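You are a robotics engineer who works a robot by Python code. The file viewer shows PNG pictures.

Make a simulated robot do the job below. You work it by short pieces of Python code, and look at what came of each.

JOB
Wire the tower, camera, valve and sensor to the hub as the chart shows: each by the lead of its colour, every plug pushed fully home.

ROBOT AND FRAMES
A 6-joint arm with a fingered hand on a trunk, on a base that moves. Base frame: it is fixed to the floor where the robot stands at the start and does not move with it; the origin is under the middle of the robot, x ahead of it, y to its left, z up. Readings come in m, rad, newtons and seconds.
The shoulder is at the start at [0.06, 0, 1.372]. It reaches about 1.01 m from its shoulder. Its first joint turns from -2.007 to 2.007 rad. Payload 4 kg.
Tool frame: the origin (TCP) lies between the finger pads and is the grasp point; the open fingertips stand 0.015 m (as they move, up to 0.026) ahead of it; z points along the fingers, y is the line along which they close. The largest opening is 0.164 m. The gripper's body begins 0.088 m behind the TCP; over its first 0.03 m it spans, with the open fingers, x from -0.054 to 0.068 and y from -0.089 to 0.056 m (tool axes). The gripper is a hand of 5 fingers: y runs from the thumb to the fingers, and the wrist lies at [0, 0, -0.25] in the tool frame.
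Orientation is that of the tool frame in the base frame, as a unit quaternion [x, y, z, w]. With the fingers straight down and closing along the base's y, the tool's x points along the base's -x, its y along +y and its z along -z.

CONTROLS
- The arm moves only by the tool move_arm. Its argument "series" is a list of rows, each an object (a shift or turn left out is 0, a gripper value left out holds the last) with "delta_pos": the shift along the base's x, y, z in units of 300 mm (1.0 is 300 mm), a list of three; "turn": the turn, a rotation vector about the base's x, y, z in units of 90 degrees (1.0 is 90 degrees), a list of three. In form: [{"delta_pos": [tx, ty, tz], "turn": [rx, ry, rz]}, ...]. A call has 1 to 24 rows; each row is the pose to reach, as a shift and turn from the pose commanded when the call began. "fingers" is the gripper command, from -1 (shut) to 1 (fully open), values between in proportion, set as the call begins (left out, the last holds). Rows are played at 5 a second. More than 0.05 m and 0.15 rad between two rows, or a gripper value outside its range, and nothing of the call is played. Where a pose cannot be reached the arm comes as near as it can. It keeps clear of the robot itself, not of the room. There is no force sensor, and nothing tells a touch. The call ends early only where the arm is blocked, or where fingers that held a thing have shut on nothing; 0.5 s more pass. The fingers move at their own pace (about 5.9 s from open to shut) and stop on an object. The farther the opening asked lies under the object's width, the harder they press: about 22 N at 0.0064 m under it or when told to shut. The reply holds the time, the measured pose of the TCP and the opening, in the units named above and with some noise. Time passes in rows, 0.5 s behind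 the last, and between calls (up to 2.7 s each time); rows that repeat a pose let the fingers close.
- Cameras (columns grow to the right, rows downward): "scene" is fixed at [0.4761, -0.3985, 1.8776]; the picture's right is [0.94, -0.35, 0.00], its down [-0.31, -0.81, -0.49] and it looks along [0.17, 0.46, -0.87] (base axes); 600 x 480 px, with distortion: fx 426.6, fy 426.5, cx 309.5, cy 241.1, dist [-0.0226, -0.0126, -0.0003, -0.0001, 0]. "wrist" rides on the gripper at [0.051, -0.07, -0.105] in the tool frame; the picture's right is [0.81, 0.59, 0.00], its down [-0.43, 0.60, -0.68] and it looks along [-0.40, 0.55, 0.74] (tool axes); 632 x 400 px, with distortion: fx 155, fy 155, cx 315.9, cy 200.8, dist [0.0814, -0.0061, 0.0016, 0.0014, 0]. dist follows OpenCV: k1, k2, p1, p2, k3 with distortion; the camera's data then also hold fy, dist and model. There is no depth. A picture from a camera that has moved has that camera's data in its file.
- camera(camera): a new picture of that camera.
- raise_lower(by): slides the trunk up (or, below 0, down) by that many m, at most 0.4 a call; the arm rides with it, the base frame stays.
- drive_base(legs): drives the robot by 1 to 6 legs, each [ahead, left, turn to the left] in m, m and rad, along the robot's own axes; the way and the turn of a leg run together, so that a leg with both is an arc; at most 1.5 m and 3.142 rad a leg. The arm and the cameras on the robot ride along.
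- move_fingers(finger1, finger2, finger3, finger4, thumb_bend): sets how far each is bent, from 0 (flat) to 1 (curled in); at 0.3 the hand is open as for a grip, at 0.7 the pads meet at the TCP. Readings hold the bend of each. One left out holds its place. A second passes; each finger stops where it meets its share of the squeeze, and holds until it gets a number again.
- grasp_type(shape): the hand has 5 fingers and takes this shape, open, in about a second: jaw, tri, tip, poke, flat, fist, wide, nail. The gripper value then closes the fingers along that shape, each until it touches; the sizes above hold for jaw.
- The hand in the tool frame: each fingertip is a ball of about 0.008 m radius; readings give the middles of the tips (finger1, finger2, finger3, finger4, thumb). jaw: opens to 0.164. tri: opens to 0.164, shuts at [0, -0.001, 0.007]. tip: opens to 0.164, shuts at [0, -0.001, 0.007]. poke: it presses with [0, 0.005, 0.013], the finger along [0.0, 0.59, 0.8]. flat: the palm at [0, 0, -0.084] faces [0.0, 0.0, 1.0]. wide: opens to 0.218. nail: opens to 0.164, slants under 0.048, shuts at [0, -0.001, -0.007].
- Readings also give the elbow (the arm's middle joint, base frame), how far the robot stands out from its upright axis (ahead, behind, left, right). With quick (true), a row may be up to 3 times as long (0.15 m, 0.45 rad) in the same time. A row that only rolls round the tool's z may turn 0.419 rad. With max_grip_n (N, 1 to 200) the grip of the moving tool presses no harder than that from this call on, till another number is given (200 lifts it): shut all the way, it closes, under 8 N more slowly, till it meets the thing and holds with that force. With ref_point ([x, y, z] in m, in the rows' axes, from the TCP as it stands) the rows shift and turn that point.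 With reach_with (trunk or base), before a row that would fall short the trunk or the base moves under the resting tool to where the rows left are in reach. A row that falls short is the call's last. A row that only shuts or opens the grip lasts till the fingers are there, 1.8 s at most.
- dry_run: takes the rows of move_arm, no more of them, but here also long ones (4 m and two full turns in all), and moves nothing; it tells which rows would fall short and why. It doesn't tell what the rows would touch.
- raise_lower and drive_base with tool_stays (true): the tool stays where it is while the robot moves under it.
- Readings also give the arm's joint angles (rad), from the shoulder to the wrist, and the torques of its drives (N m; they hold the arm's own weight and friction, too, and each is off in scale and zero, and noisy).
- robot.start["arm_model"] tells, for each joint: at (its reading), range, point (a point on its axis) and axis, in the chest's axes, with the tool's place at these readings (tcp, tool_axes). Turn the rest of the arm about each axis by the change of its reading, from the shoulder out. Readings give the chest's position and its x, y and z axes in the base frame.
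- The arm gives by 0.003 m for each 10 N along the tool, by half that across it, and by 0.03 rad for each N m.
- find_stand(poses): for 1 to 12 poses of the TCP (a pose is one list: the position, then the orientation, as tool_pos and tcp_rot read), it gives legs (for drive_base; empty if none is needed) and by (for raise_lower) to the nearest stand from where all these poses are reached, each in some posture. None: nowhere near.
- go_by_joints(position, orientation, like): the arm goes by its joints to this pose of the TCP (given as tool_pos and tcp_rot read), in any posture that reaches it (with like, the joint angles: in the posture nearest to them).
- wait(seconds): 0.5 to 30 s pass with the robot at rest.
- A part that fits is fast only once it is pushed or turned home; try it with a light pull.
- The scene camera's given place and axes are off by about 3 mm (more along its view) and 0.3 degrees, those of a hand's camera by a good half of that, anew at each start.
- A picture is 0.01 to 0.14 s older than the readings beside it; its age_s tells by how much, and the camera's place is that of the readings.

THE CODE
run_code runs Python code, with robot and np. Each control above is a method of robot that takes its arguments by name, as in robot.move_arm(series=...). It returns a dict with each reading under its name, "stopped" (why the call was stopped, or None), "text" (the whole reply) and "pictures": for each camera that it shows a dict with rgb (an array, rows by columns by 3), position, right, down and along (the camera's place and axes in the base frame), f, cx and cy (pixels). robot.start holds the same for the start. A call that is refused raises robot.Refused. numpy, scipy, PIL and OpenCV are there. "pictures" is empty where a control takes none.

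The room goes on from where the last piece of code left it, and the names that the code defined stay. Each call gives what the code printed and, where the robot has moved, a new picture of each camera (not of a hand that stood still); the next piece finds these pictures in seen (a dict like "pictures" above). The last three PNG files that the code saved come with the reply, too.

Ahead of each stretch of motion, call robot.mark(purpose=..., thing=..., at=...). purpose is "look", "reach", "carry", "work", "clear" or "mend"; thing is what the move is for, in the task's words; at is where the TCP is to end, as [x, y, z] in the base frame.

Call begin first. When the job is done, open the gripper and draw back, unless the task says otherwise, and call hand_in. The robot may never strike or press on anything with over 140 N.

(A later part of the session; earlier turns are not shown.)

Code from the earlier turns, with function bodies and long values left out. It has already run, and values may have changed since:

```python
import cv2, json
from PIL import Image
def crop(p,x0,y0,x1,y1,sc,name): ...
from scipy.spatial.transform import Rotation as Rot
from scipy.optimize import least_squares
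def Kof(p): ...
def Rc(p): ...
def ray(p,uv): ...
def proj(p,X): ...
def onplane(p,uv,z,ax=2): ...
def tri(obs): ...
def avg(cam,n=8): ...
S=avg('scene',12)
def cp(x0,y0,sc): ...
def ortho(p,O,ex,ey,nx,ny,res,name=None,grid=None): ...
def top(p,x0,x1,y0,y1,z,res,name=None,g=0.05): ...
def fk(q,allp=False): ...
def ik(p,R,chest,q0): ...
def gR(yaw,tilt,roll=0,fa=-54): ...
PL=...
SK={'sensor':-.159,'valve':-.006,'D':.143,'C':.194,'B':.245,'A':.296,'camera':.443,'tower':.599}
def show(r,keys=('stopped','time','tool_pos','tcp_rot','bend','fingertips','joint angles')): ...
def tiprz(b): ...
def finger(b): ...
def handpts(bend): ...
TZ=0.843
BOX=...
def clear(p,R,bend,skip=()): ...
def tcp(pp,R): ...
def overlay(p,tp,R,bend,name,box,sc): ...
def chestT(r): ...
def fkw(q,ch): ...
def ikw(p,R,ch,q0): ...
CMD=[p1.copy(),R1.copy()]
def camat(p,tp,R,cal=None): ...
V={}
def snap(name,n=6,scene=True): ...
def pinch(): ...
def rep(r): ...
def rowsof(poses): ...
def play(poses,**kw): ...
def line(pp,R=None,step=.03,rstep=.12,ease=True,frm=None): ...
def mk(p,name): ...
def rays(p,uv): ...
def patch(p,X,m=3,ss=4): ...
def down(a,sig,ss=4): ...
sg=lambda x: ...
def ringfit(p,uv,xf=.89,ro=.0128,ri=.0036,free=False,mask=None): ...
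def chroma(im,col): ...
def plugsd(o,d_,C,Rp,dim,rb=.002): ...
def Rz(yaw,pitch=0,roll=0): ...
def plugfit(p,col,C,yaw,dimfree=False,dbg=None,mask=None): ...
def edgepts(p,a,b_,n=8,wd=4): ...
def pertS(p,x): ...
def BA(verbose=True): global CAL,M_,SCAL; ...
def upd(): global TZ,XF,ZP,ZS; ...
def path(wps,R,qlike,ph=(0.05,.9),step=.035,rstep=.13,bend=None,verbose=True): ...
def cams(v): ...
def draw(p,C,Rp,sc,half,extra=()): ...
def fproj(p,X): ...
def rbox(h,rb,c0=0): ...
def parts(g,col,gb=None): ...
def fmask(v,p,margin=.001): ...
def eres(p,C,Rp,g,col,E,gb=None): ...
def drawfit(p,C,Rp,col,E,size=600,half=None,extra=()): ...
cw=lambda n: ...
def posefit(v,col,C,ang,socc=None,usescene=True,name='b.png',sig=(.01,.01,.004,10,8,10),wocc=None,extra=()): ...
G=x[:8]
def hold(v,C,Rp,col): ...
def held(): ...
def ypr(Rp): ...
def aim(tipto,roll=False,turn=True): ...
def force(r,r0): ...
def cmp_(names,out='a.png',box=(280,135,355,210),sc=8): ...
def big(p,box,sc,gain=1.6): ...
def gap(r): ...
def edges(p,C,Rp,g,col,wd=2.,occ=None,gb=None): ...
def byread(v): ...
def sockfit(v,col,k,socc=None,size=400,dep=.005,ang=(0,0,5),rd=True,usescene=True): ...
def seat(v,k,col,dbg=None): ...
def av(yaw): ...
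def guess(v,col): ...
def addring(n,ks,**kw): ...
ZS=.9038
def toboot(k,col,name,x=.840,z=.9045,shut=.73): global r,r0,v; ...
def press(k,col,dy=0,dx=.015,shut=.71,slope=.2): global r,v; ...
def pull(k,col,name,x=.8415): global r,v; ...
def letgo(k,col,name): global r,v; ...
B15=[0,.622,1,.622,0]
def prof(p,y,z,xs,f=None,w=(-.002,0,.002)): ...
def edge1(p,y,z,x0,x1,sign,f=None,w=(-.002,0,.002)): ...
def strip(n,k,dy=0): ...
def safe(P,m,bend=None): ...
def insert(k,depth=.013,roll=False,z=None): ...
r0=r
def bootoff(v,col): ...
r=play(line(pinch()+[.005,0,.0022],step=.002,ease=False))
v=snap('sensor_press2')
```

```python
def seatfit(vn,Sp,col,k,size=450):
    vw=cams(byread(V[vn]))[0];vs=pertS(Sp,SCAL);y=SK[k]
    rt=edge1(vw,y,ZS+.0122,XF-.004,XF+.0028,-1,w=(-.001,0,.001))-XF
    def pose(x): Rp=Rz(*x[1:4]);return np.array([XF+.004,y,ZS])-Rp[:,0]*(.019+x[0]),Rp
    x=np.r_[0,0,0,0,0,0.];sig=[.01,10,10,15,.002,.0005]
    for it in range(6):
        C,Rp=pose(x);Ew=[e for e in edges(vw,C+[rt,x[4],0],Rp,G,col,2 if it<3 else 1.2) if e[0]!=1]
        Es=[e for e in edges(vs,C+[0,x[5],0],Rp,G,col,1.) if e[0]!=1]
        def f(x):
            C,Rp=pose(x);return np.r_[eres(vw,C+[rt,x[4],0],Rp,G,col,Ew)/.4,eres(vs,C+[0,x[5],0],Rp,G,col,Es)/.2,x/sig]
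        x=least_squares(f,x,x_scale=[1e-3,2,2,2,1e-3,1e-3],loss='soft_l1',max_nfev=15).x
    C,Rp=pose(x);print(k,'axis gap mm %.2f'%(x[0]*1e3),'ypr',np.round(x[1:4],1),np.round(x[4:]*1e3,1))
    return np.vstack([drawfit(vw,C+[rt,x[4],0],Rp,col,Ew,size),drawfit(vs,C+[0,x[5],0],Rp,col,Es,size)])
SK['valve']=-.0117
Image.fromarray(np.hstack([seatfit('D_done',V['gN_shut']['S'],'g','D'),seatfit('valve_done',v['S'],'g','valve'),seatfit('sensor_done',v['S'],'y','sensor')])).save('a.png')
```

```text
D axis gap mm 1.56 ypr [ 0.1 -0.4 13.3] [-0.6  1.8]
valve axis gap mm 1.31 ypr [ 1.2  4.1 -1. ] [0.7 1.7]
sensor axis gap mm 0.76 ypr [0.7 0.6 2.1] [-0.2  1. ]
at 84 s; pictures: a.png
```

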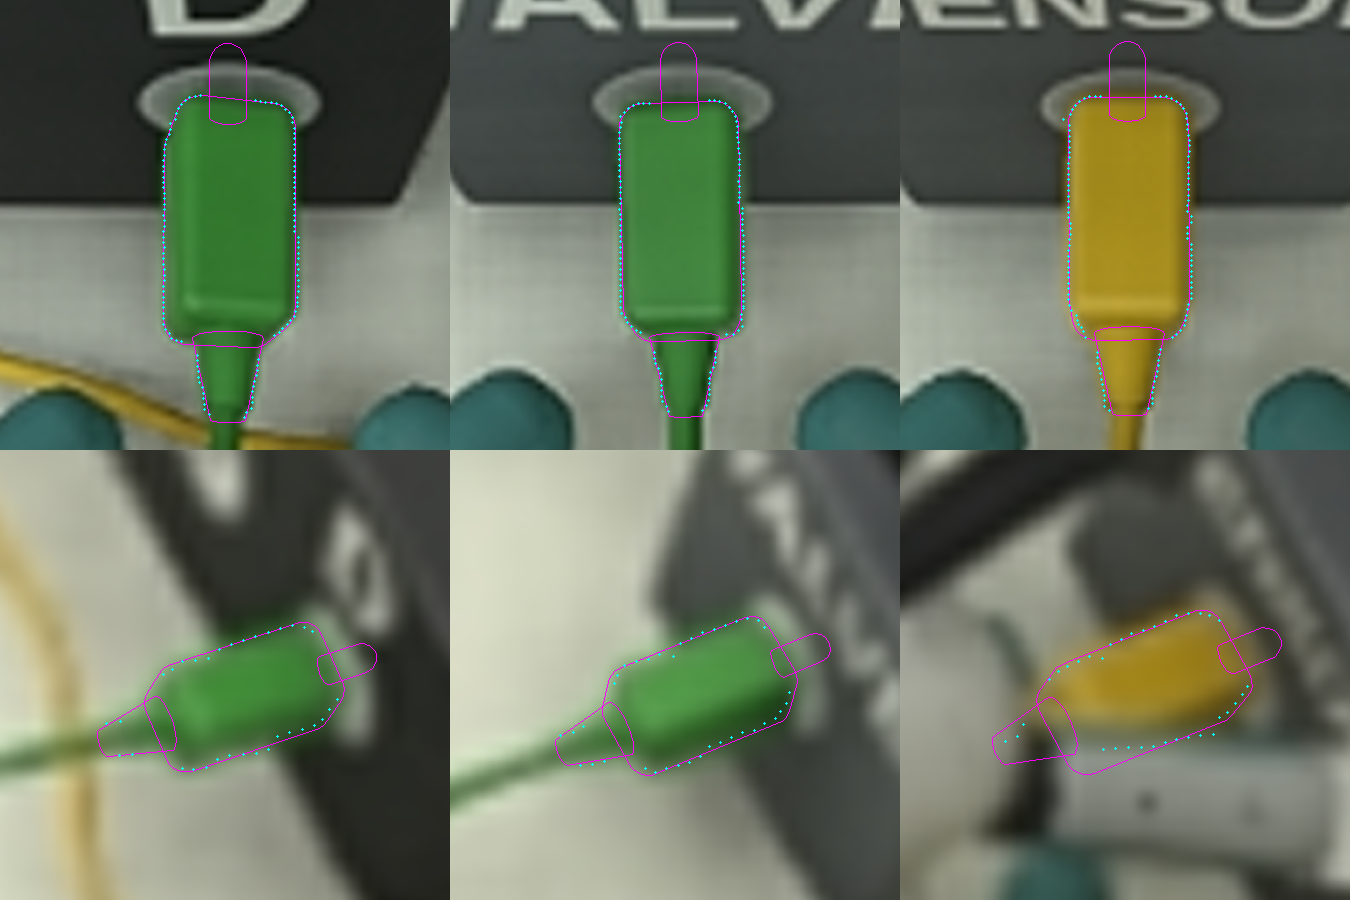

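```python
def scenefit(Sp,col,C,yaw):
    p=pertS(Sp,SCAL);u,x,e=plugfit(p,col,np.r_[C[:2],ZP],yaw);print('scene',col,x[:3],round(e,3));return np.r_[x[:2],ZP],x[2]
scenefit(S,'y',np.array(PL['yF']),90)
Cy,yaw=scenefit(v['S'],'y',np.array([.847,.444]),88)
for t in(45,48):
  for yw in(64,61,58,55):
    R=gR(yw,t);print(t,yw,[clear(tcp(Cy+d_,R),R,B15,skip=('table',))[:2] for d_ in([0,-.002,.0056],[-.012,-.018,.03])])
yw=59
P=path([[.822,-.158,.96],[.75,0,.985],[.75,.30,.975],[.795,.395,.93],Cy+[-.012,-.018,.031]],gR(yw,45),[-.3,1.2,0,1.3,1.1,.6,.8],verbose=True,step=.042,ph=(.15,.85))
```

```text
scene y [ 0.8455  0.4544 90.3076] 0.062
scene y [ 0.8464  0.4413 88.9417] 0.139
45 64 [[(0.0011, 'camera', 'f2_11'), (0.0169, 'camhead', 'f1_5')], [(-0.002, 'camhead', 'f1_10'), (0.0025, 'lens', 'f1_7')]]
45 61 [[(0.003, 'camera', 'f2_11'), (0.0174, 'camhead', 'f1_5')], [(-0.002, 'camhead', 'f1_10'), (0.0032, 'lens', 'f1_8')]]
45 58 [[(0.005, 'camera', 'f2_11'), (0.0179, 'camhead', 'f1_5')], [(-0.0018, 'camhead', 'f1_10'), (0.0043, 'lens', 'f1_8')]]
45 55 [[(0.0051, 'camera', 'f1_17'), (0.0185, 'camhead', 'f1_5')], [(-0.0016, 'camhead', 'f1_10'), (0.0052, 'lens', 'f1_9')]]
48 64 [[(0.0013, 'camera', 'f2_11'), (0.018, 'camhead', 'f1_5')], [(-0.0025, 'camhead', 'f1_11'), (0.0032, 'lens', 'f1_9')]]
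48 61 [[(0.0033, 'camera', 'f2_11'), (0.0186, 'camhead', 'f1_8')], [(-0.0025, 'camhead', 'f1_11'), (0.0037, 'lens', 'f1_9')]]
48 58 [[(0.0053, 'camera', 'f2_11'), (0.0187, 'camhead', 'f1_8')], [(-0.0025, 'camhead', 'f1_11'), (0.0046, 'lens', 'f1_10')]]
48 55 [[(0.0073, 'camera', 'f2_11'), (0.0189, 'camhead', 'f1_8')], [(-0.0025, 'camhead', 'f1_11'), (0.0055, 'lens', 'f1_10')]]
[ 0.835 -0.161  0.929] yaw -0 pitch 1 [0.62 0.93 1.67 1.91 0.45 0.1 ] (0.031, 'stop', 'f5_17') 0.0603
[ 0.824 -0.158  0.958] yaw -1 pitch 1 [0.62 0.85 1.75 1.91 0.45 0.1 ] (0.0451, 'stop', 'f5_17') 0.0896
[ 0.8   -0.134  0.972] yaw 0 pitch -0 [0.61 0.76 1.86 1.91 0.45 0.1 ] (0.0639, 'stop', 'f1_17') 0.1036
[ 0.78  -0.1    0.978] yaw 2 pitch -2 [0.59 0.7  1.96 1.9  0.46 0.1 ] (0.0785, 'stop', 'f1_17') 0.1095
[ 0.764 -0.063  0.982] yaw 5 pitch -3 [0.56 0.64 2.04 1.89 0.46 0.1 ] (0.0891, 'stop', 'f1_17') 0.1132
[ 0.752 -0.024  0.985] yaw 8 pitch -4 [0.51 0.6  2.11 1.88 0.47 0.1 ] (0.1013, 'stop', 'f1_17') 0.1153
[0.75  0.017 0.985] yaw 13 pitch -4 [0.45 0.58 2.14 1.86 0.48 0.1 ] (0.0967, 'vtop', 'f1_17') 0.1156
[0.75  0.058 0.985] yaw 17 pitch -5 [0.39 0.57 2.16 1.85 0.49 0.1 ] (0.0925, 'vtop', 'f1_17') 0.1151
[0.75  0.099 0.984] yaw 22 pitch -5 [0.32 0.56 2.17 1.83 0.49 0.1 ] (0.0932, 'vtop', 'f1_17') 0.1143
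[0.75  0.14  0.983] yaw 27 pitch -5 [0.25 0.56 2.18 1.82 0.5  0.1 ] (0.1136, 'hub', 'f1_17') 0.1132
[0.75  0.18  0.982] yaw 32 pitch -5 [0.18 0.57 2.17 1.81 0.51 0.1 ] (0.1115, 'hub', 'f1_17') 0.1119
[0.75  0.221 0.98 ] yaw 37 pitch -4 [0.11 0.58 2.16 1.79 0.52 0.1 ] (0.1096, 'hub', 'f1_17') 0.1103
[0.75  0.262 0.978] yaw 42 pitch -4 [0.03 0.6  2.13 1.78 0.53 0.1 ] (0.1079, 'hub', 'f1_17') 0.1082
[0.75  0.302 0.975] yaw 47 pitch -4 [-0.04  0.63  2.1   1.76  0.53  0.1 ] (0.1058, 'hub', 'f1_17') 0.1052
[0.759 0.34  0.964] yaw 52 pitch -3 [-0.1   0.68  2.03  1.75  0.54  0.1 ] (0.0663, 'lens', 'f1_17') 0.0949
[0.776 0.371 0.947] yaw 55 pitch -2 [-0.15  0.77  1.93  1.74  0.55  0.1 ] (0.027, 'lens', 'f1_17') 0.0784
[0.796 0.396 0.929] yaw 57 pitch -1 [-0.18  0.85  1.83  1.73  0.55  0.1 ] (-0.0023, 'lens', 'f1_17') 0.0601
[0.817 0.414 0.912] yaw 59 pitch -1 [-0.2   0.94  1.73  1.73  0.55  0.1 ] (-0.0067, 'camhead', 'f1_15') 0.0431
[0.834 0.423 0.897] yaw 59 pitch 0 [-0.21  1.    1.64  1.73  0.55  0.1 ] (-0.0028, 'camhead', 'f1_10') 0.0292
19 rows; end [-0.21  1.    1.64  1.73  0.55  0.1 ] min clear (-0.0067, 'camhead', 'f1_15') (0.0292, 'table', 'f2_17')
at 84 s; pictures: none, as the robot has not moved
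```

```python
yw=59;RyF=gR(yw,47)
P=safe(path([[.822,-.158,.96],[.75,0,.985],[.735,.24,.97],[.765,.36,.892],Cy+[-.012,-.024,.014]],RyF,[-.3,1.2,0,1.3,1.7,.6,.1],verbose=False,step=.04,ph=(.15,.8)),.007)
robot.mark(purpose='reach',thing='yellow lead: plug for hub socket A',at=tcp(Cy,RyF).tolist())
r=play(P)
v=snap('yF_hover');C,Rp,tip=posefit(v,'y',Cy,[89,0,0],usescene=False,sig=(.01,.01,.0005,10,2,2))
crop(v,250,80,500,300,5,'a.png')
```

```text
20 rows; end [-0.19  1.05  1.63  1.81  0.59  0.  ] min clear (0.0127, 'camera', 'f1_17') (0.0121, 'table', 'f2_17')
clearance (0.0127, 'camera', 'f1_17')
t 88.9 stop None pinch [0.8344 0.4173 0.8804] err mm [-5.9 -8.5  1.6] deg [ 1.05 -2.26 -1.57] q [-0.18  1.04  1.68  1.94  0.62 -0.13] tq [ -3.44 -31.56 -18.74   1.88   2.06   0.47] bend [0.15, 0.62, 1.0, 0.62, 0.07] chest z 1.2612
C [0.851  0.4515 0.8661] ypr [89.2 -1.1 -0.1] sd [0.1 0.2 0.5 0.2 1.  0.6] tip [0.8513 0.4761 0.8656] C-pinch mm [ 16.6  34.2 -14.3] rms 0.25
at 89 s; pictures: scene, wrist, b.png, a.png
```

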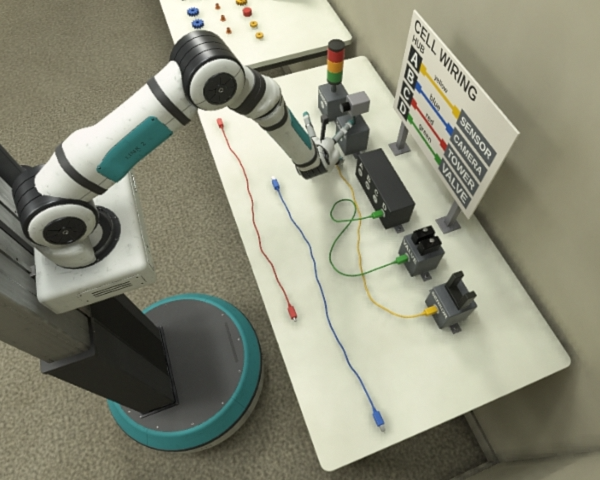

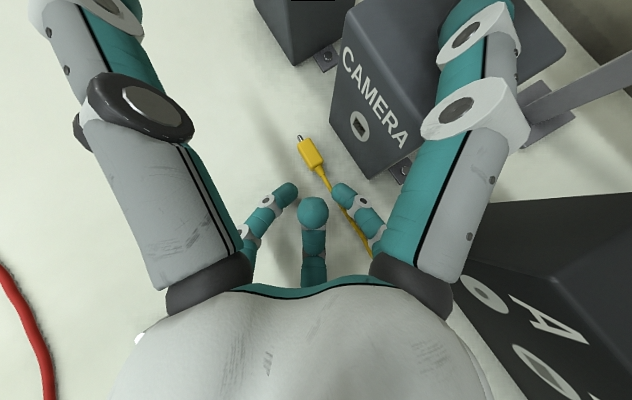

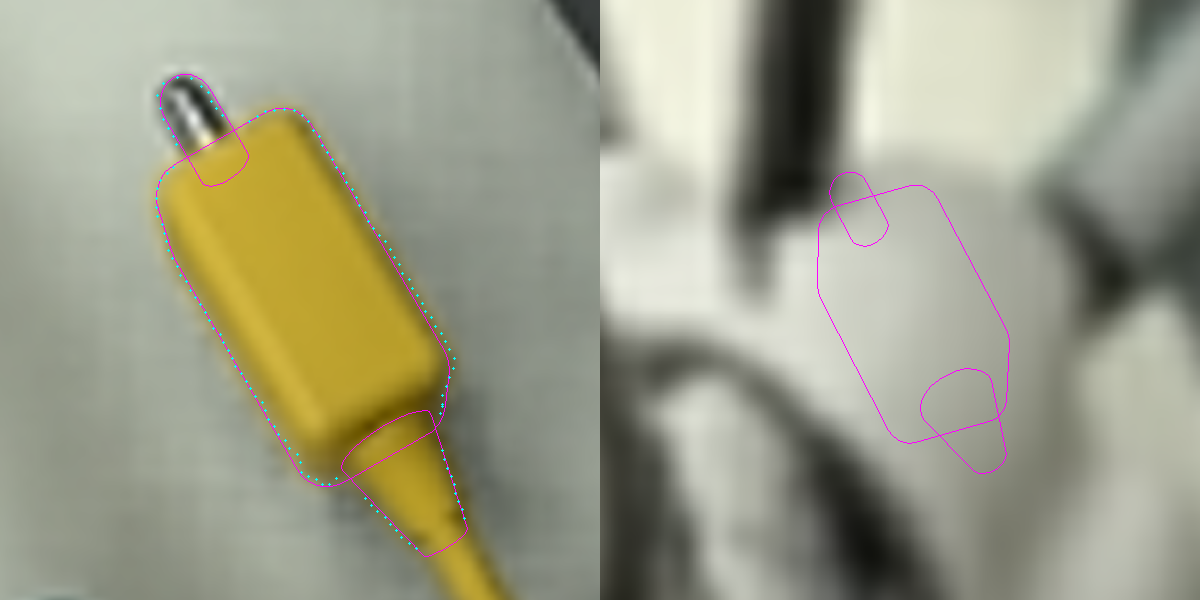

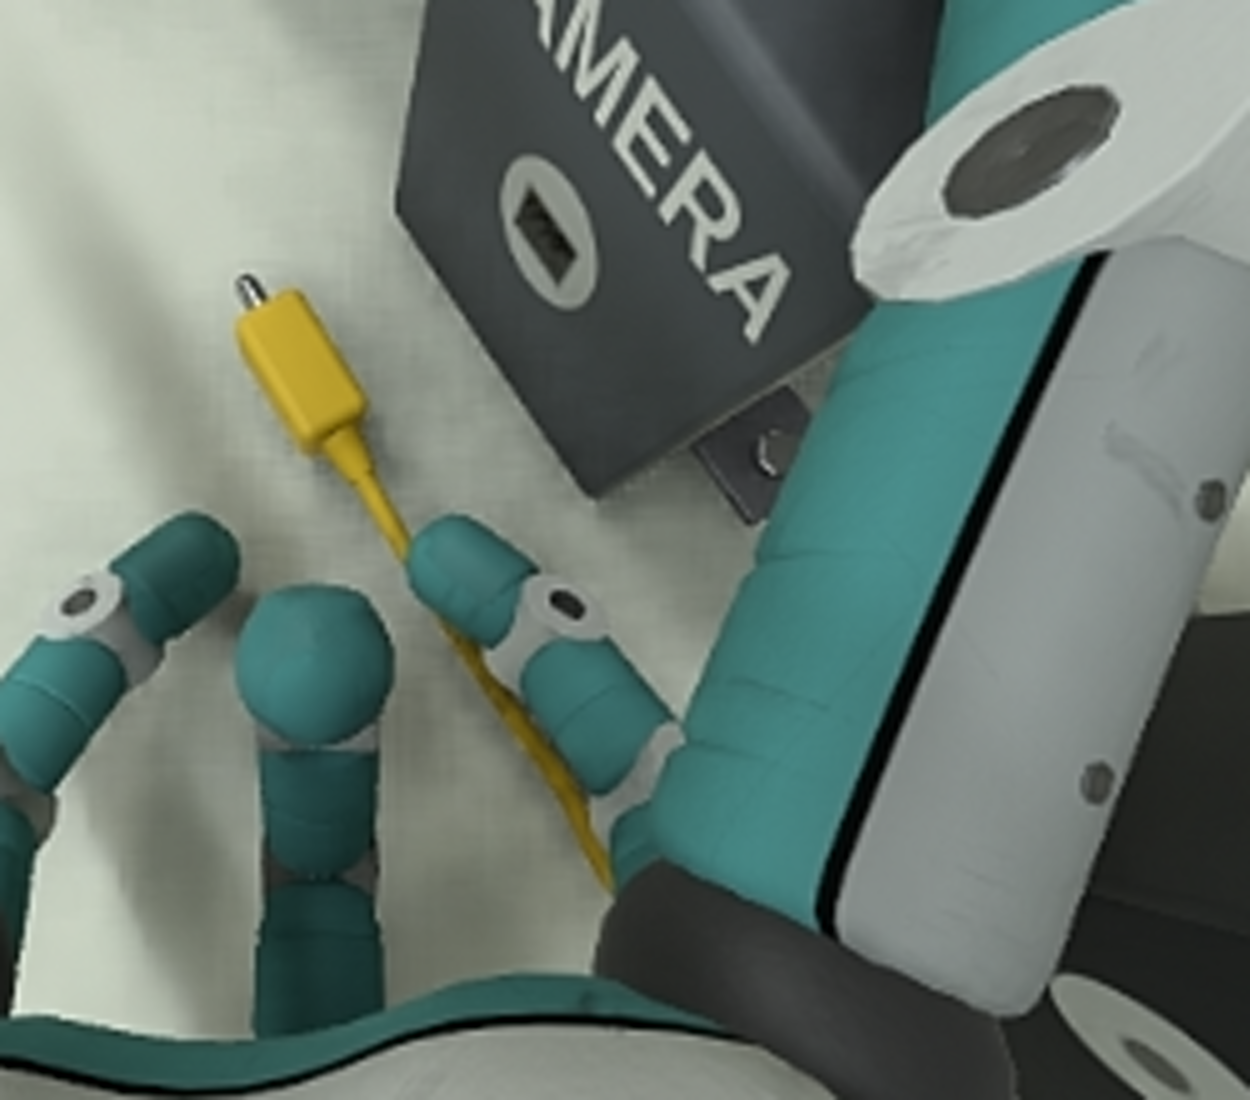

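```python
print(np.array(r['fingertips'])[0]@Rot.from_quat(r['tcp_rot']).as_matrix().T+r['tool_pos'])
robot.mark(purpose='mend',thing='back off from the camera post',at=(CMD[0]+[-.022,-.012,.004]).tolist())
r=play(line(pinch()+[-.022,-.012,.004],step=.015));print(r['fingertips'])
cy=SK['camera'];BOX['post']=([.913,cy-.009,.9],[.933,cy+.009,1.0]);BOX['tpost']=([.913,SK['tower']-.009,.9],[.933,SK['tower']+.009,1.0])
v=snap('yF_hover2');C,Rp,tip=posefit(v,'y',Cy,[89,0,0],usescene=False,sig=(.01,.01,.0005,10,2,2))
Image.fromarray(np.hstack([big(S,(300,70,390,170),7,1),big(v['S'],(300,70,390,170),7,1)])).save('a.png')
for b1 in(.6,.62,.635,.65):
  for yw in(64,61,58):
    R=gR(yw,45);print(b1,yw,[clear(tcp(Cy+d_,R),R,[b1,.622,1,.622,0],skip=('table',))[:2] for d_ in([0,-.002,.0056],[-.003,-.008,.025])])
```

```text
[0.9082 0.42   0.9624]
t 90.6 stop None pinch [0.8124 0.4053 0.8844] err mm [0.  0.1 2. ] deg [-0.04  0.31 -0.15] q [-0.17  1.    1.73  1.86  0.61 -0.07] tq [  0.21 -23.86  -6.69   0.29   1.08  -0.03] bend [0.07, 0.62, 1.0, 0.62, 0.07] chest z 1.2616
[[0.1109, -0.0371, -0.0101], [0.0133, 0.0199, 0.0063], [0.0121, -0.0164, -0.0478], [-0.0232, -0.0084, 0.0068], [-0.0005, -0.1192, -0.0124]]
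C [0.847  0.4443 0.8666] ypr [88.3 -0.3 -0. ] sd [0.1 0.2 0.4 0.3 0.8 0.8] tip [0.8477 0.4688 0.8664] C-pinch mm [ 34.6  39.  -17.8] rms 0.19
0.6 64 [[(-0.0028, 'camera', 'f1_11'), (0.0199, 'lens', 'cam')], [(0.0002, 'camera', 'f1_11'), (0.023, 'lens', 'cam')]]
0.6 61 [[(-0.0028, 'camera', 'f1_11'), (0.0206, 'lens', 'cam')], [(0.0002, 'camera', 'f1_11'), (0.0237, 'lens', 'cam')]]
0.6 58 [[(-0.0028, 'camera', 'f1_11'), (0.0213, 'lens', 'cam')], [(0.0002, 'camera', 'f1_11'), (0.0243, 'lens', 'cam')]]
0.62 64 [[(0.0, 'camera', 'f1_11'), (0.0199, 'lens', 'cam')], [(0.003, 'camera', 'f1_11'), (0.023, 'lens', 'cam')]]
0.62 61 [[(0.0001, 'camera', 'f1_11'), (0.0206, 'lens', 'cam')], [(0.0031, 'camera', 'f1_11'), (0.0237, 'lens', 'cam')]]
0.62 58 [[(0.0002, 'camera', 'f1_11'), (0.0213, 'lens', 'cam')], [(0.0032, 'camera', 'f1_11'), (0.0243, 'lens', 'cam')]]
0.635 64 [[(0.0011, 'camera', 'f2_11'), (0.0199, 'lens', 'cam')], [(0.0041, 'camera', 'f2_11'), (0.023, 'lens', 'cam')]]
0.635 61 [[(0.0023, 'camera', 'f1_11'), (0.0206, 'lens', 'cam')], [(0.0053, 'camera', 'f1_11'), (0.0237, 'lens', 'cam')]]
0.635 58 [[(0.0024, 'camera', 'f1_11'), (0.0213, 'lens', 'cam')], [(0.0054, 'camera', 'f1_11'), (0.0243, 'lens', 'cam')]]
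0.65 64 [[(0.0011, 'camera', 'f2_11'), (0.0199, 'lens', 'cam')], [(0.0041, 'camera', 'f2_11'), (0.023, 'lens', 'cam')]]
0.65 61 [[(0.003, 'camera', 'f2_11'), (0.0206, 'lens', 'cam')], [(0.006, 'camera', 'f2_11'), (0.0237, 'lens', 'cam')]]
0.65 58 [[(0.0048, 'camera', 'f1_11'), (0.0213, 'lens', 'cam')], [(0.0078, 'camera', 'f1_11'), (0.0243, 'lens', 'cam')]]
at 91 s; pictures: scene, wrist, b.png, a.png
```

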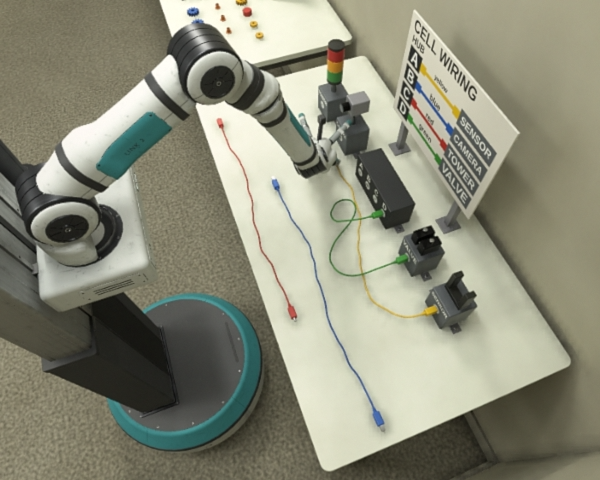

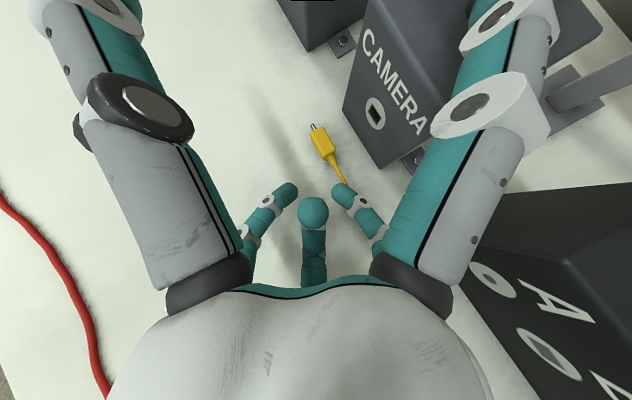

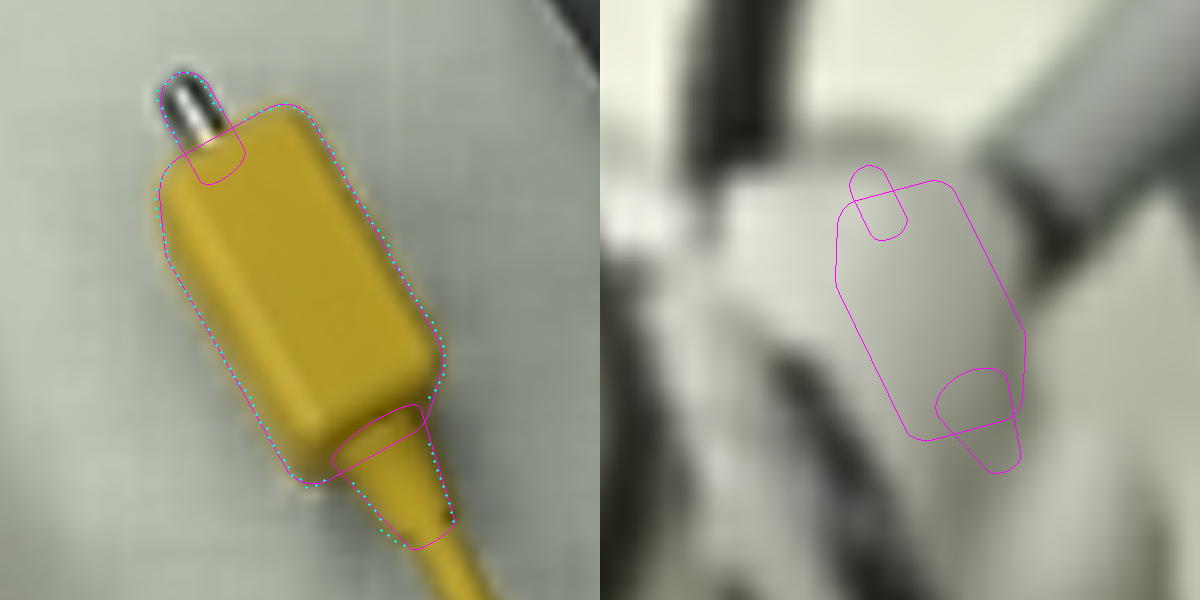

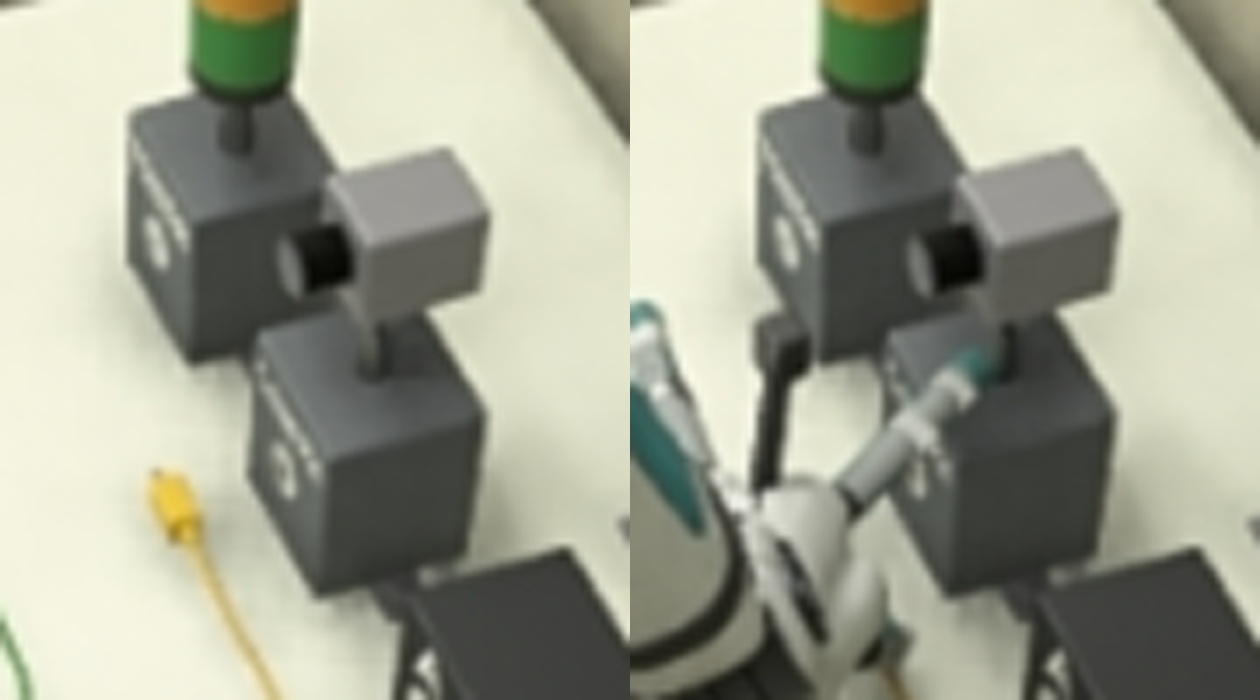

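```python
ps=pertS(S,SCAL);e=cp(300,70,7)
print('post foot',onplane(ps,e(373,368),TZ+.085),onplane(ps,e(357,372),TZ+.085),onplane(ps,e(390,366),TZ+.085),'box top corner',onplane(ps,e(328,460),XF+.001,0),'head low corner',onplane(ps,e(367,327),cy-.021,1),'top',onplane(ps,e(369,246),cy-.021,1),'lens',onplane(ps,e(292,267),cy,1))
Cy=np.array([.847,.4435,ZP]);B=[0,.622,1,.622,0]
def postclear(p,R):
    P,N=handpts(B);X=P[:,:3]@R.T+p;return round(float((np.hypot(X[:,0]-.9235,X[:,1]-cy)-.0075-P[:,3])[X[:,2]<1.01].min()),4)
for t in(42,45,48):
  for yw in(64,62,60,58):
    R=gR(yw,t);print(t,yw,[(clear(tcp(Cy+d_,R),R,B,skip=('table','post'))[:2],postclear(tcp(Cy+d_,R),R)) for d_ in([0,-.001,.0056],[0,-.001,.021])])
```

```text
post foot [0.9251 0.4356 0.9434] [0.9178 0.4359 0.9434] [0.9324 0.4341 0.9434] box top corner [0.8849 0.3913 0.9467] head low corner [0.9052 0.4077 0.999 ] top [0.9022 0.4077 1.0426] lens [0.8797 0.4287 1.0211]
42 64 [([(0.0003, 'camera', 'f2_11'), (0.0158, 'lens', 'cam')], 0.0015), ([(0.0003, 'camera', 'f2_11'), (0.0021, 'camhead', 'f1_5')], 0.0015)]
42 62 [([(0.0015, 'camera', 'f2_11'), (0.016, 'lens', 'cam')], -0.0004), ([(0.0015, 'camera', 'f2_11'), (0.0024, 'camhead', 'f1_5')], -0.0004)]
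42 60 [([(0.0019, 'camera', 'f1_17'), (0.0162, 'lens', 'cam')], -0.0022), ([(0.0028, 'camera', 'f2_11'), (0.0028, 'camhead', 'f1_5')], -0.0022)]
42 58 [([(0.0019, 'camera', 'f1_17'), (0.0164, 'lens', 'cam')], -0.0038), ([(0.0032, 'camhead', 'f1_7'), (0.0041, 'camera', 'f2_11')], -0.0038)]
45 64 [([(0.0005, 'camera', 'f2_11'), (0.0167, 'camhead', 'f1_5')], -0.0005), ([(0.0005, 'camera', 'f2_11'), (0.003, 'camhead', 'f1_7')], -0.0005)]
45 62 [([(0.0018, 'camera', 'f2_11'), (0.017, 'camhead', 'f1_5')], -0.0019), ([(0.0018, 'camera', 'f2_11'), (0.0032, 'camhead', 'f1_7')], -0.0019)]
45 60 [([(0.003, 'camera', 'f2_11'), (0.0173, 'camhead', 'f1_5')], -0.0039), ([(0.003, 'camera', 'f2_11'), (0.0035, 'camhead', 'f1_7')], -0.0039)]
45 58 [([(0.0044, 'camera', 'f2_11'), (0.0176, 'camhead', 'f1_5')], -0.0058), ([(0.0036, 'camhead', 'f1_8'), (0.0044, 'camera', 'f2_11')], -0.0058)]
48 64 [([(0.0007, 'camera', 'f2_11'), (0.0177, 'camhead', 'f1_5')], -0.0023), ([(0.0007, 'camera', 'f2_11'), (0.0031, 'camhead', 'f1_8')], -0.0023)]
48 62 [([(0.002, 'camera', 'f2_11'), (0.0181, 'camhead', 'f1_5')], -0.004), ([(0.002, 'camera', 'f2_11'), (0.0032, 'camhead', 'f1_8')], -0.004)]
48 60 [([(0.0033, 'camera', 'f2_11'), (0.0185, 'camhead', 'f1_7')], -0.0054), ([(0.0033, 'camera', 'f2_11'), (0.0034, 'camhead', 'f1_8')], -0.0054)]
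48 58 [([(0.0046, 'camera', 'f2_11'), (0.0186, 'camhead', 'f1_8')], -0.0064), ([(0.0036, 'camhead', 'f1_8'), (0.0046, 'camera', 'f2_11')], -0.0064)]
at 91 s; pictures: none, as the robot has not moved
```

```python
yw=59;RyF=gR(yw,46);pp=np.array([.806,.403,.897])
print([clear(tcp(pp,RyF),RyF,[b1,.622,1,.622,0])[0] for b1 in np.arange(0,.66,.08)])
P=safe(line(pp,RyF,step=.015),.003)
assert min(clear(tcp(pp,RyF),RyF,[b1,.622,1,.622,0])[0][0] for b1 in np.arange(0,.66,.04))>.004
r=play(P)
robot.mark(purpose='reach',thing='yellow lead: plug for hub socket A',at=tcp(Cy,RyF).tolist())
r=robot.move_fingers(finger1=.648);rep(r);print(r['fingertips'])
```

```text
[(0.0092, 'camhead', 'f1_17'), (0.0148, 'post', 'f1_17'), (0.0153, 'camera', 'f1_17'), (0.0077, 'camera', 'f1_17'), (0.0028, 'camera', 'f1_17'), (0.013, 'camera', 'f1_17'), (0.0255, 'camera', 'f1_15'), (0.0289, 'table', 'f2_17'), (0.0289, 'table', 'f2_17')]
clearance (0.0096, 'post', 'f1_17')
Traceback (most recent call last):
  File "code69", line 5, in <module>
    assert min(clear(tcp(pp,RyF),RyF,[b1,.622,1,.622,0])[0][0] for b1 in np.arange(0,.66,.04))>.004
           ^^^^^^^^^^^^^^^^^^^^^^^^^^^^^^^^^^^^^^^^^^^^^^^^^^^^^^^^^^^^^^^^^^^^^^^^^^^^^^^^^^^^^^^^
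AssertionError
at 91 s; pictures: none, as the robot has not moved
```

```python
pp=np.array([.800,.403,.899])
P=safe(line(pp,RyF,step=.015),.003)
m=min(clear(tcp(pp,RyF),RyF,[b1,.622,1,.622,0])[0] for b1 in np.arange(0,.66,.02));print(m);assert m[0]>.004
r=play(P)
robot.mark(purpose='reach',thing='yellow lead: plug for hub socket A',at=tcp(Cy,RyF).tolist())
r=robot.move_fingers(finger1=.648);rep(r);print(r['fingertips'])
```

```text
clearance (0.0105, 'post', 'f1_17')
(0.0087, 'camera', 'f1_17')
t 91.5 stop None pinch [0.8   0.403 0.899] err mm [-0.4 -1.1 -0.8] deg [ 0.18 -0.11 -0.14] q [-0.18  0.94  1.8   1.87  0.61 -0.08] tq [  0.27 -23.39  -6.6    0.29   1.05   0.02] bend [0.07, 0.62, 1.0, 0.62, 0.07] chest z 1.2616
t 92.7 stop None pinch [0.8   0.403 0.899] err mm [-0.5 -1.2 -0.8] deg [ 0.18 -0.11 -0.14] q [-0.18  0.94  1.8   1.87  0.61 -0.08] tq [ -0.05 -23.14  -6.58   0.33   0.96  -0.04] bend [0.35, 0.62, 1.0, 0.62, 0.07] chest z 1.2616
[[0.0757, -0.025, 0.0089], [0.0133, 0.0199, 0.0063], [0.0121, -0.0164, -0.0478], [-0.0232, -0.0084, 0.0068], [-0.0005, -0.1192, -0.0124]]
at 93 s; pictures: scene, wrist
```

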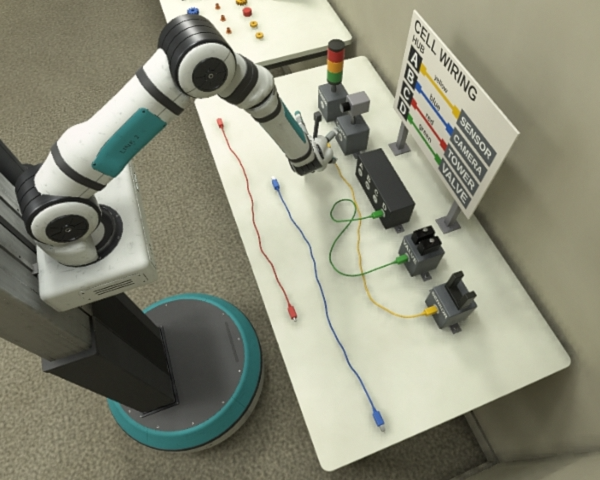

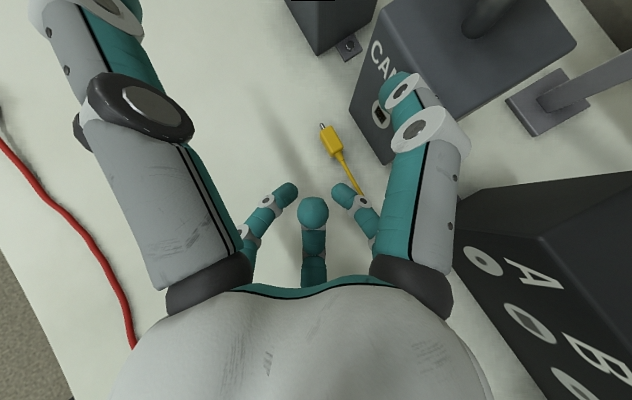

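```python
v=snap('yF_fold');addring('yF_fold',['A'])
P=line([.842,.434,.891],step=.006)
print([clear(p,R,[min(.648,.35+.14*.2*(i+1)),.622,1,.622,0],skip=('table',))[0][0] for i,(p,R) in enumerate(P)])
r=play(safe(P,.004,[.648,.622,1,.622,0]));print(r['fingertips'])
v=snap('yF_hover3');C,Rp,tip=posefit(v,'y',Cy,[88.5,0,0],usescene=False,sig=(.01,.01,.0005,10,2,2),wocc=lambda q:q[0]>313)
crop(v,250,100,450,290,6,'a.png')
```

```text
A ring [0.2855 0.9075 0.0119 0.0032] 6.3
[0.0133, 0.0149, 0.016, 0.0164, 0.0158, 0.0134, 0.0116, 0.0109, 0.0108, 0.0114, 0.011, 0.0088]
clearance (0.0088, 'camera', 'f2_11')
t 95.4 stop None pinch [0.842 0.434 0.891] err mm [ 0.7 -0.1 -0.7] deg [ 0.26 -0.14 -0.01] q [-0.22  1.03  1.61  1.77  0.56  0.08] tq [ -0.29 -24.77  -7.4    0.47   0.87  -0.06] bend [0.64, 0.62, 1.0, 0.62, 0.07] chest z 1.2616
[[0.0202, -0.0052, 0.007], [0.0133, 0.0199, 0.0063], [0.0121, -0.0164, -0.0478], [-0.0232, -0.0084, 0.0068], [-0.0005, -0.1192, -0.0124]]
C [0.8468 0.4444 0.8663] ypr [89.3 -1.7  1. ] sd [0.1 0.2 0.5 0.3 1.3 1.3] tip [0.8471 0.4689 0.8656] C-pinch mm [  4.8  10.4 -24.7] rms 0.17
at 95 s; pictures: scene, wrist, b.png, a.png
```

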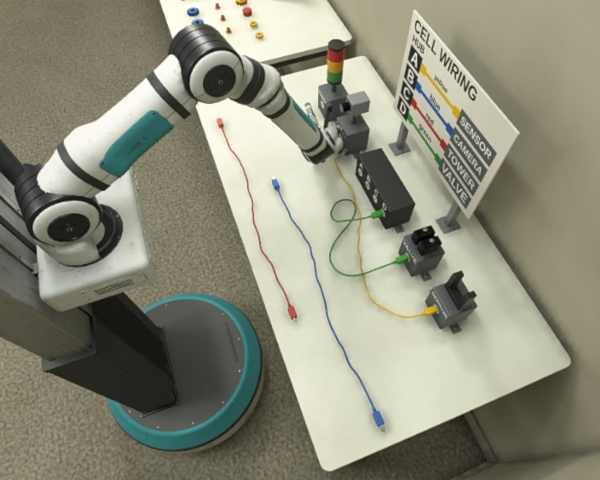

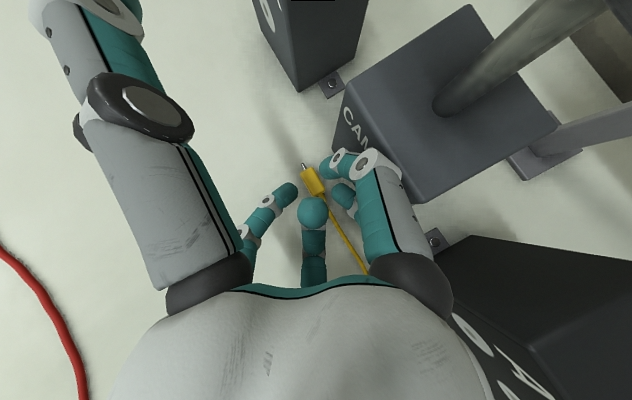

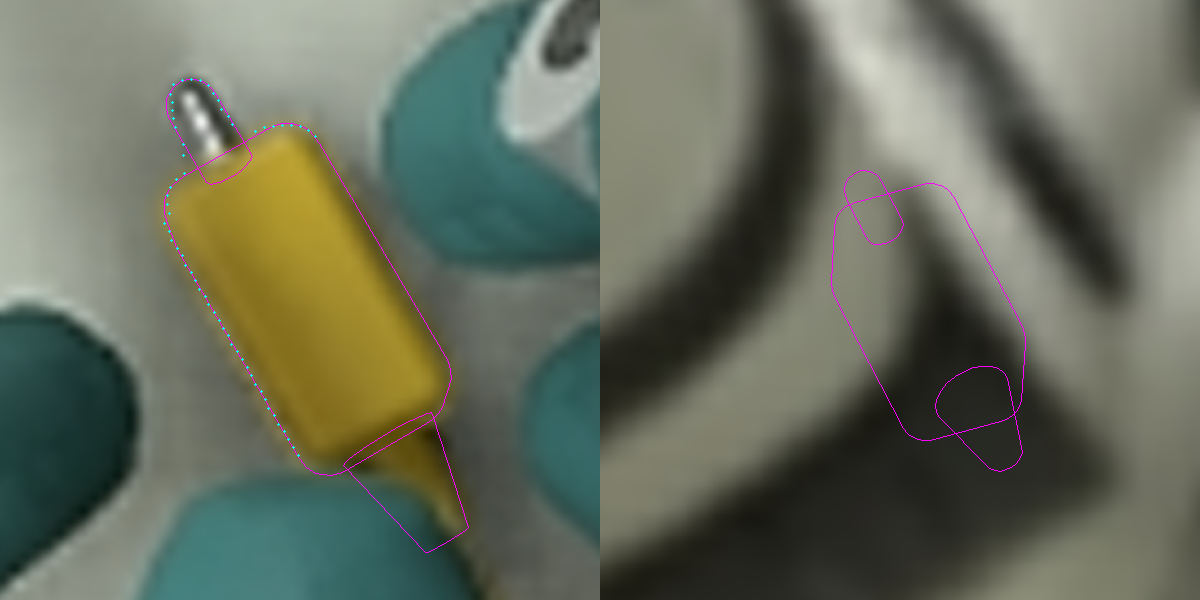

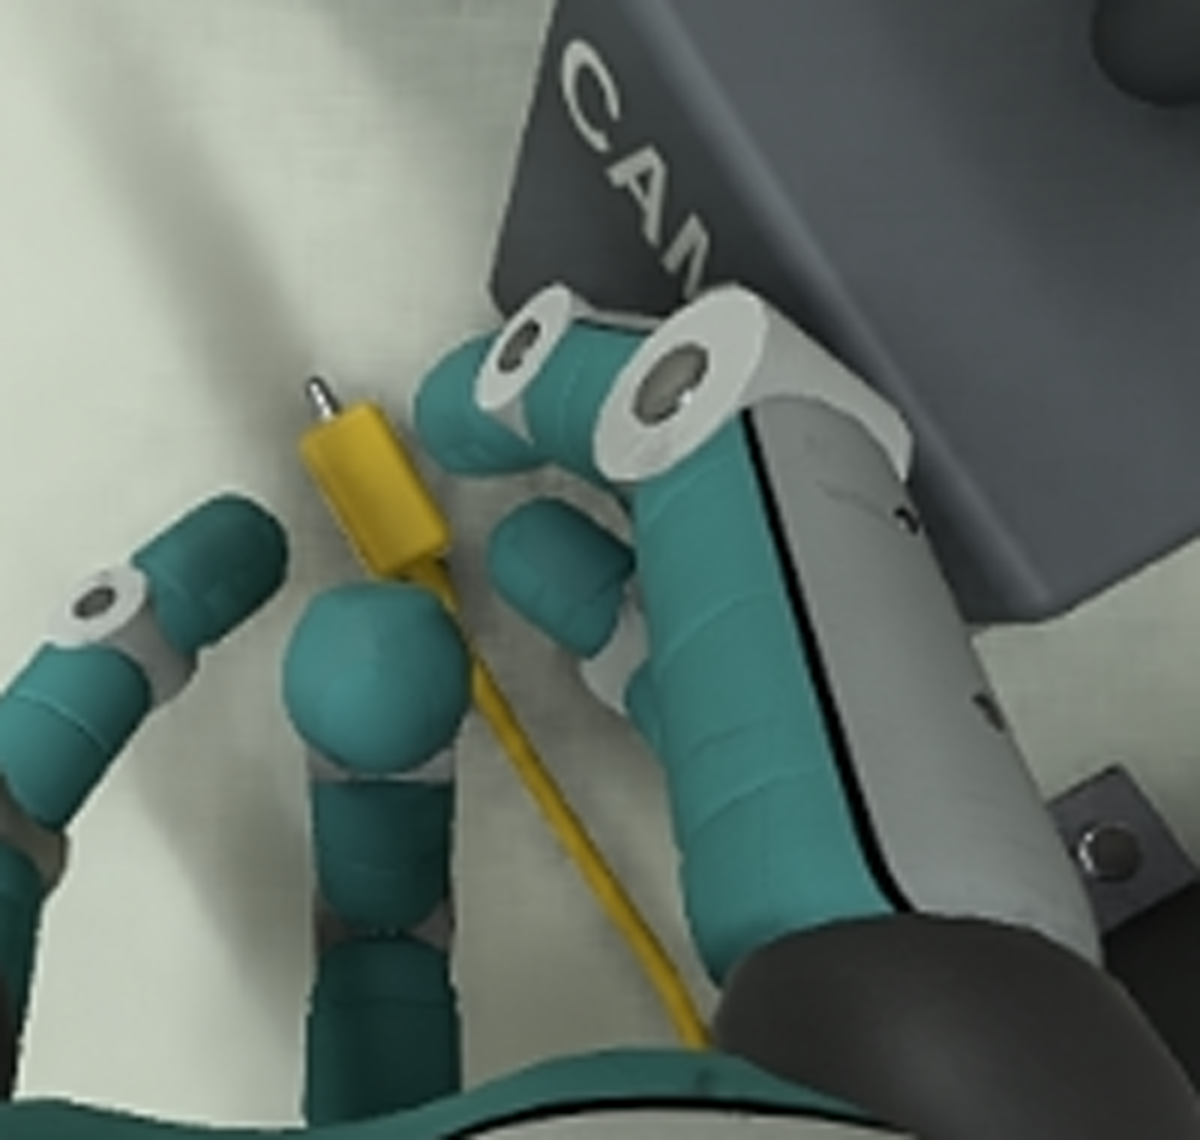

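```python
R=CMD[1]
P=safe([(tcp(p,R),R) for p in([.8445,.439,.889],[.8468,.4425,.884],[.8470,.4435,.877],[.8465,.4435,.872])],.003)
r=play(P)
v=snap('yF_down',scene=False)
r=robot.move_fingers(finger2=.66,finger4=.655);rep(r);print(gap(r))
v=snap('yF_touch',scene=False)
cmp_(['yF_down','yF_touch'],box=(270,140,360,220))
```

```text
clearance (0.0029, 'camera', 'f1_11')
Traceback (most recent call last):
  File "code72", line 3, in <module>
    P=safe([(tcp(p,R),R) for p in([.8445,.439,.889],[.8468,.4425,.884],[.8470,.4435,.877],[.8465,.4435,.872])],.003)
  File "code55", line 8, in safe
    print('clearance',min(o));assert min(o)[0]>m,'too close';return P
                                     ^^^^^^^^^^^
AssertionError: too close
at 95 s; pictures: none, as the robot has not moved
```

```python
P=safe([(tcp(p,R),R) for p in([.8443,.439,.889],[.8463,.4425,.884],[.8465,.4435,.877],[.8462,.4435,.872])],.003)
r=play(P)
v=snap('yF_down',scene=False)
r=robot.move_fingers(finger2=.66,finger4=.655);rep(r);print(gap(r))
v=snap('yF_touch',scene=False)
cmp_(['yF_down','yF_touch'],box=(270,140,360,220))
```

```text
clearance (0.0034, 'camera', 'f1_11')
t 96.8 stop None pinch [0.8462 0.4435 0.872 ] err mm [-0.2 -0.2  0.7] deg [ 0.18 -0.11 -0.14] q [-0.23  1.08  1.56  1.79  0.56  0.07] tq [  0.22 -24.8   -7.74   0.37   0.99  -0.05] bend [0.64, 0.62, 1.0, 0.62, 0.07] chest z 1.2616
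t 98.1 stop None pinch [0.8462 0.4435 0.872 ] err mm [-0.1 -0.2  0.8] deg [ 0.18 -0.11 -0.14] q [-0.23  1.08  1.56  1.79  0.56  0.07] tq [  0.   -25.19  -7.29   0.36   0.94   0.  ] bend [0.64, 0.66, 1.0, 0.65, 0.07] chest z 1.2616
(0.0326, array([0.0092, 0.0128, 0.007 ]), array([-0.0178, -0.0055,  0.0077]))
at 98 s; pictures: scene, wrist, a.png
```

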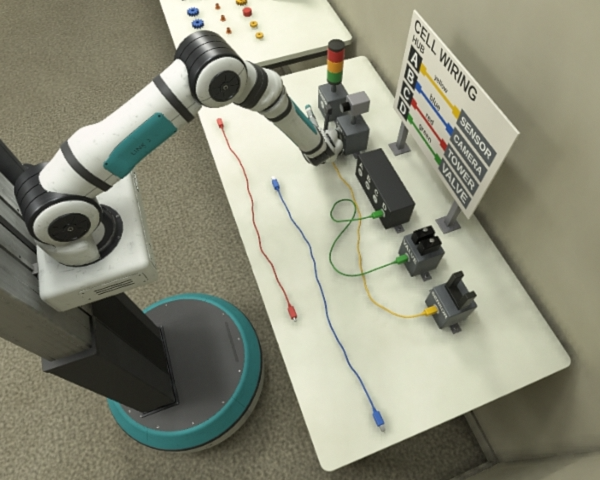

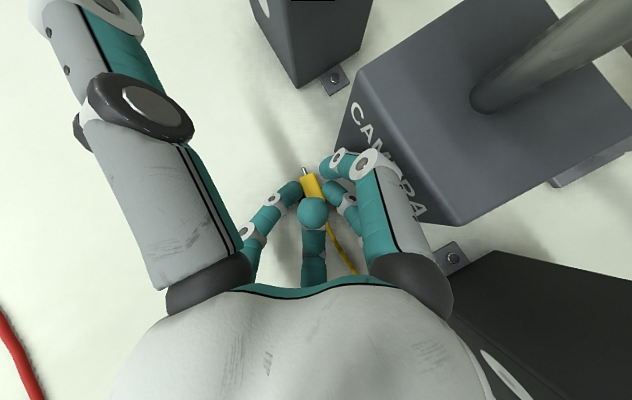

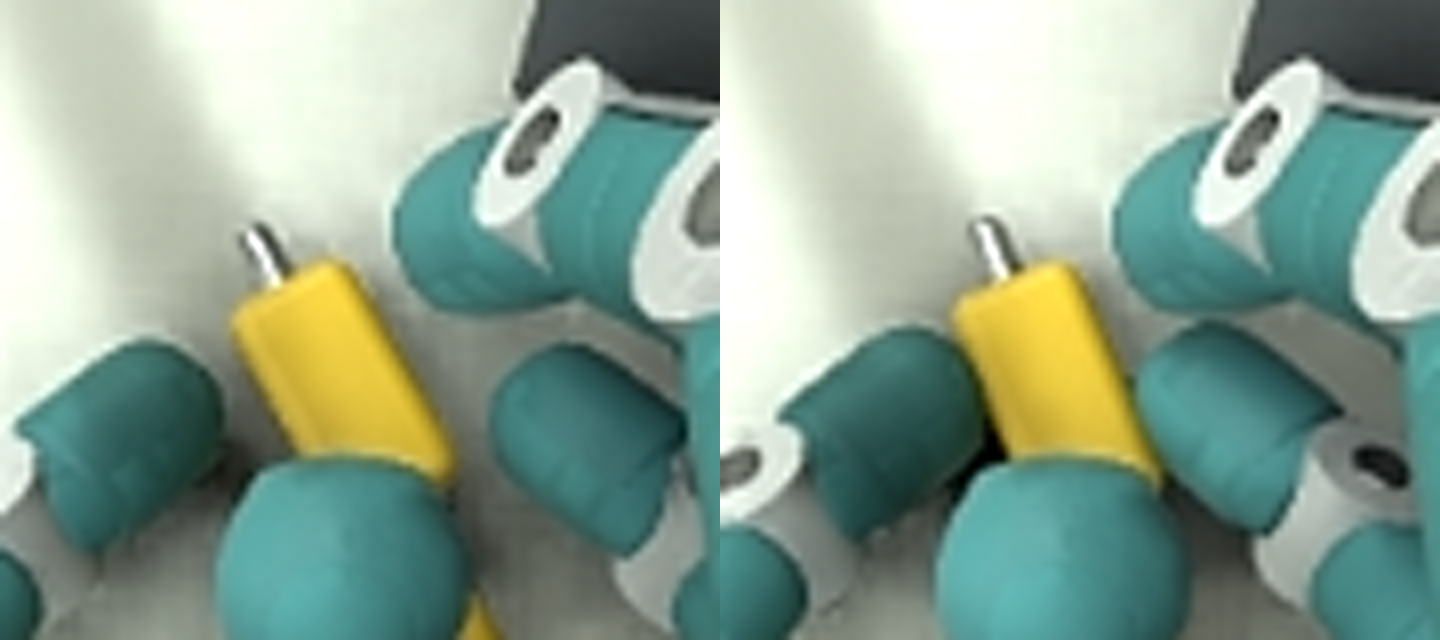

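```python
r=robot.move_fingers(finger2=.8,finger4=.8);rep(r);print(gap(r))
v=snap('yF_shut');C,yaw=guess(v,'y');C,Rp,tip=posefit(v,'y',np.r_[C[:2],.8683],[yaw,0,0],usescene=False,sig=(.01,.01,.0005,10,4,6))
cmp_(['yF_touch','yF_shut'],box=(270,140,360,220))
```

```text
t 99.2 stop None pinch [0.8462 0.4435 0.872 ] err mm [-0.1 -0.2  0.7] deg [ 0.18 -0.11 -0.14] q [-0.23  1.08  1.56  1.79  0.56  0.07] tq [ -0.06 -25.28  -7.45   0.41   0.93   0.  ] bend [0.64, 0.71, 1.0, 0.64, 0.07] chest z 1.2616
(0.0283, array([0.0075, 0.0052, 0.0031]), array([-0.0171, -0.0083,  0.0069]))
C [0.8424 0.4478 0.8683] ypr [65.1 -0.  -0.6] sd [0.1 0.2 0.5 0.3 1.3 1.5] tip [0.8527 0.4701 0.8683] C-pinch mm [-3.8  4.3 -3.7] rms 0.4
at 99 s; pictures: scene, wrist, b.png, a.png
```

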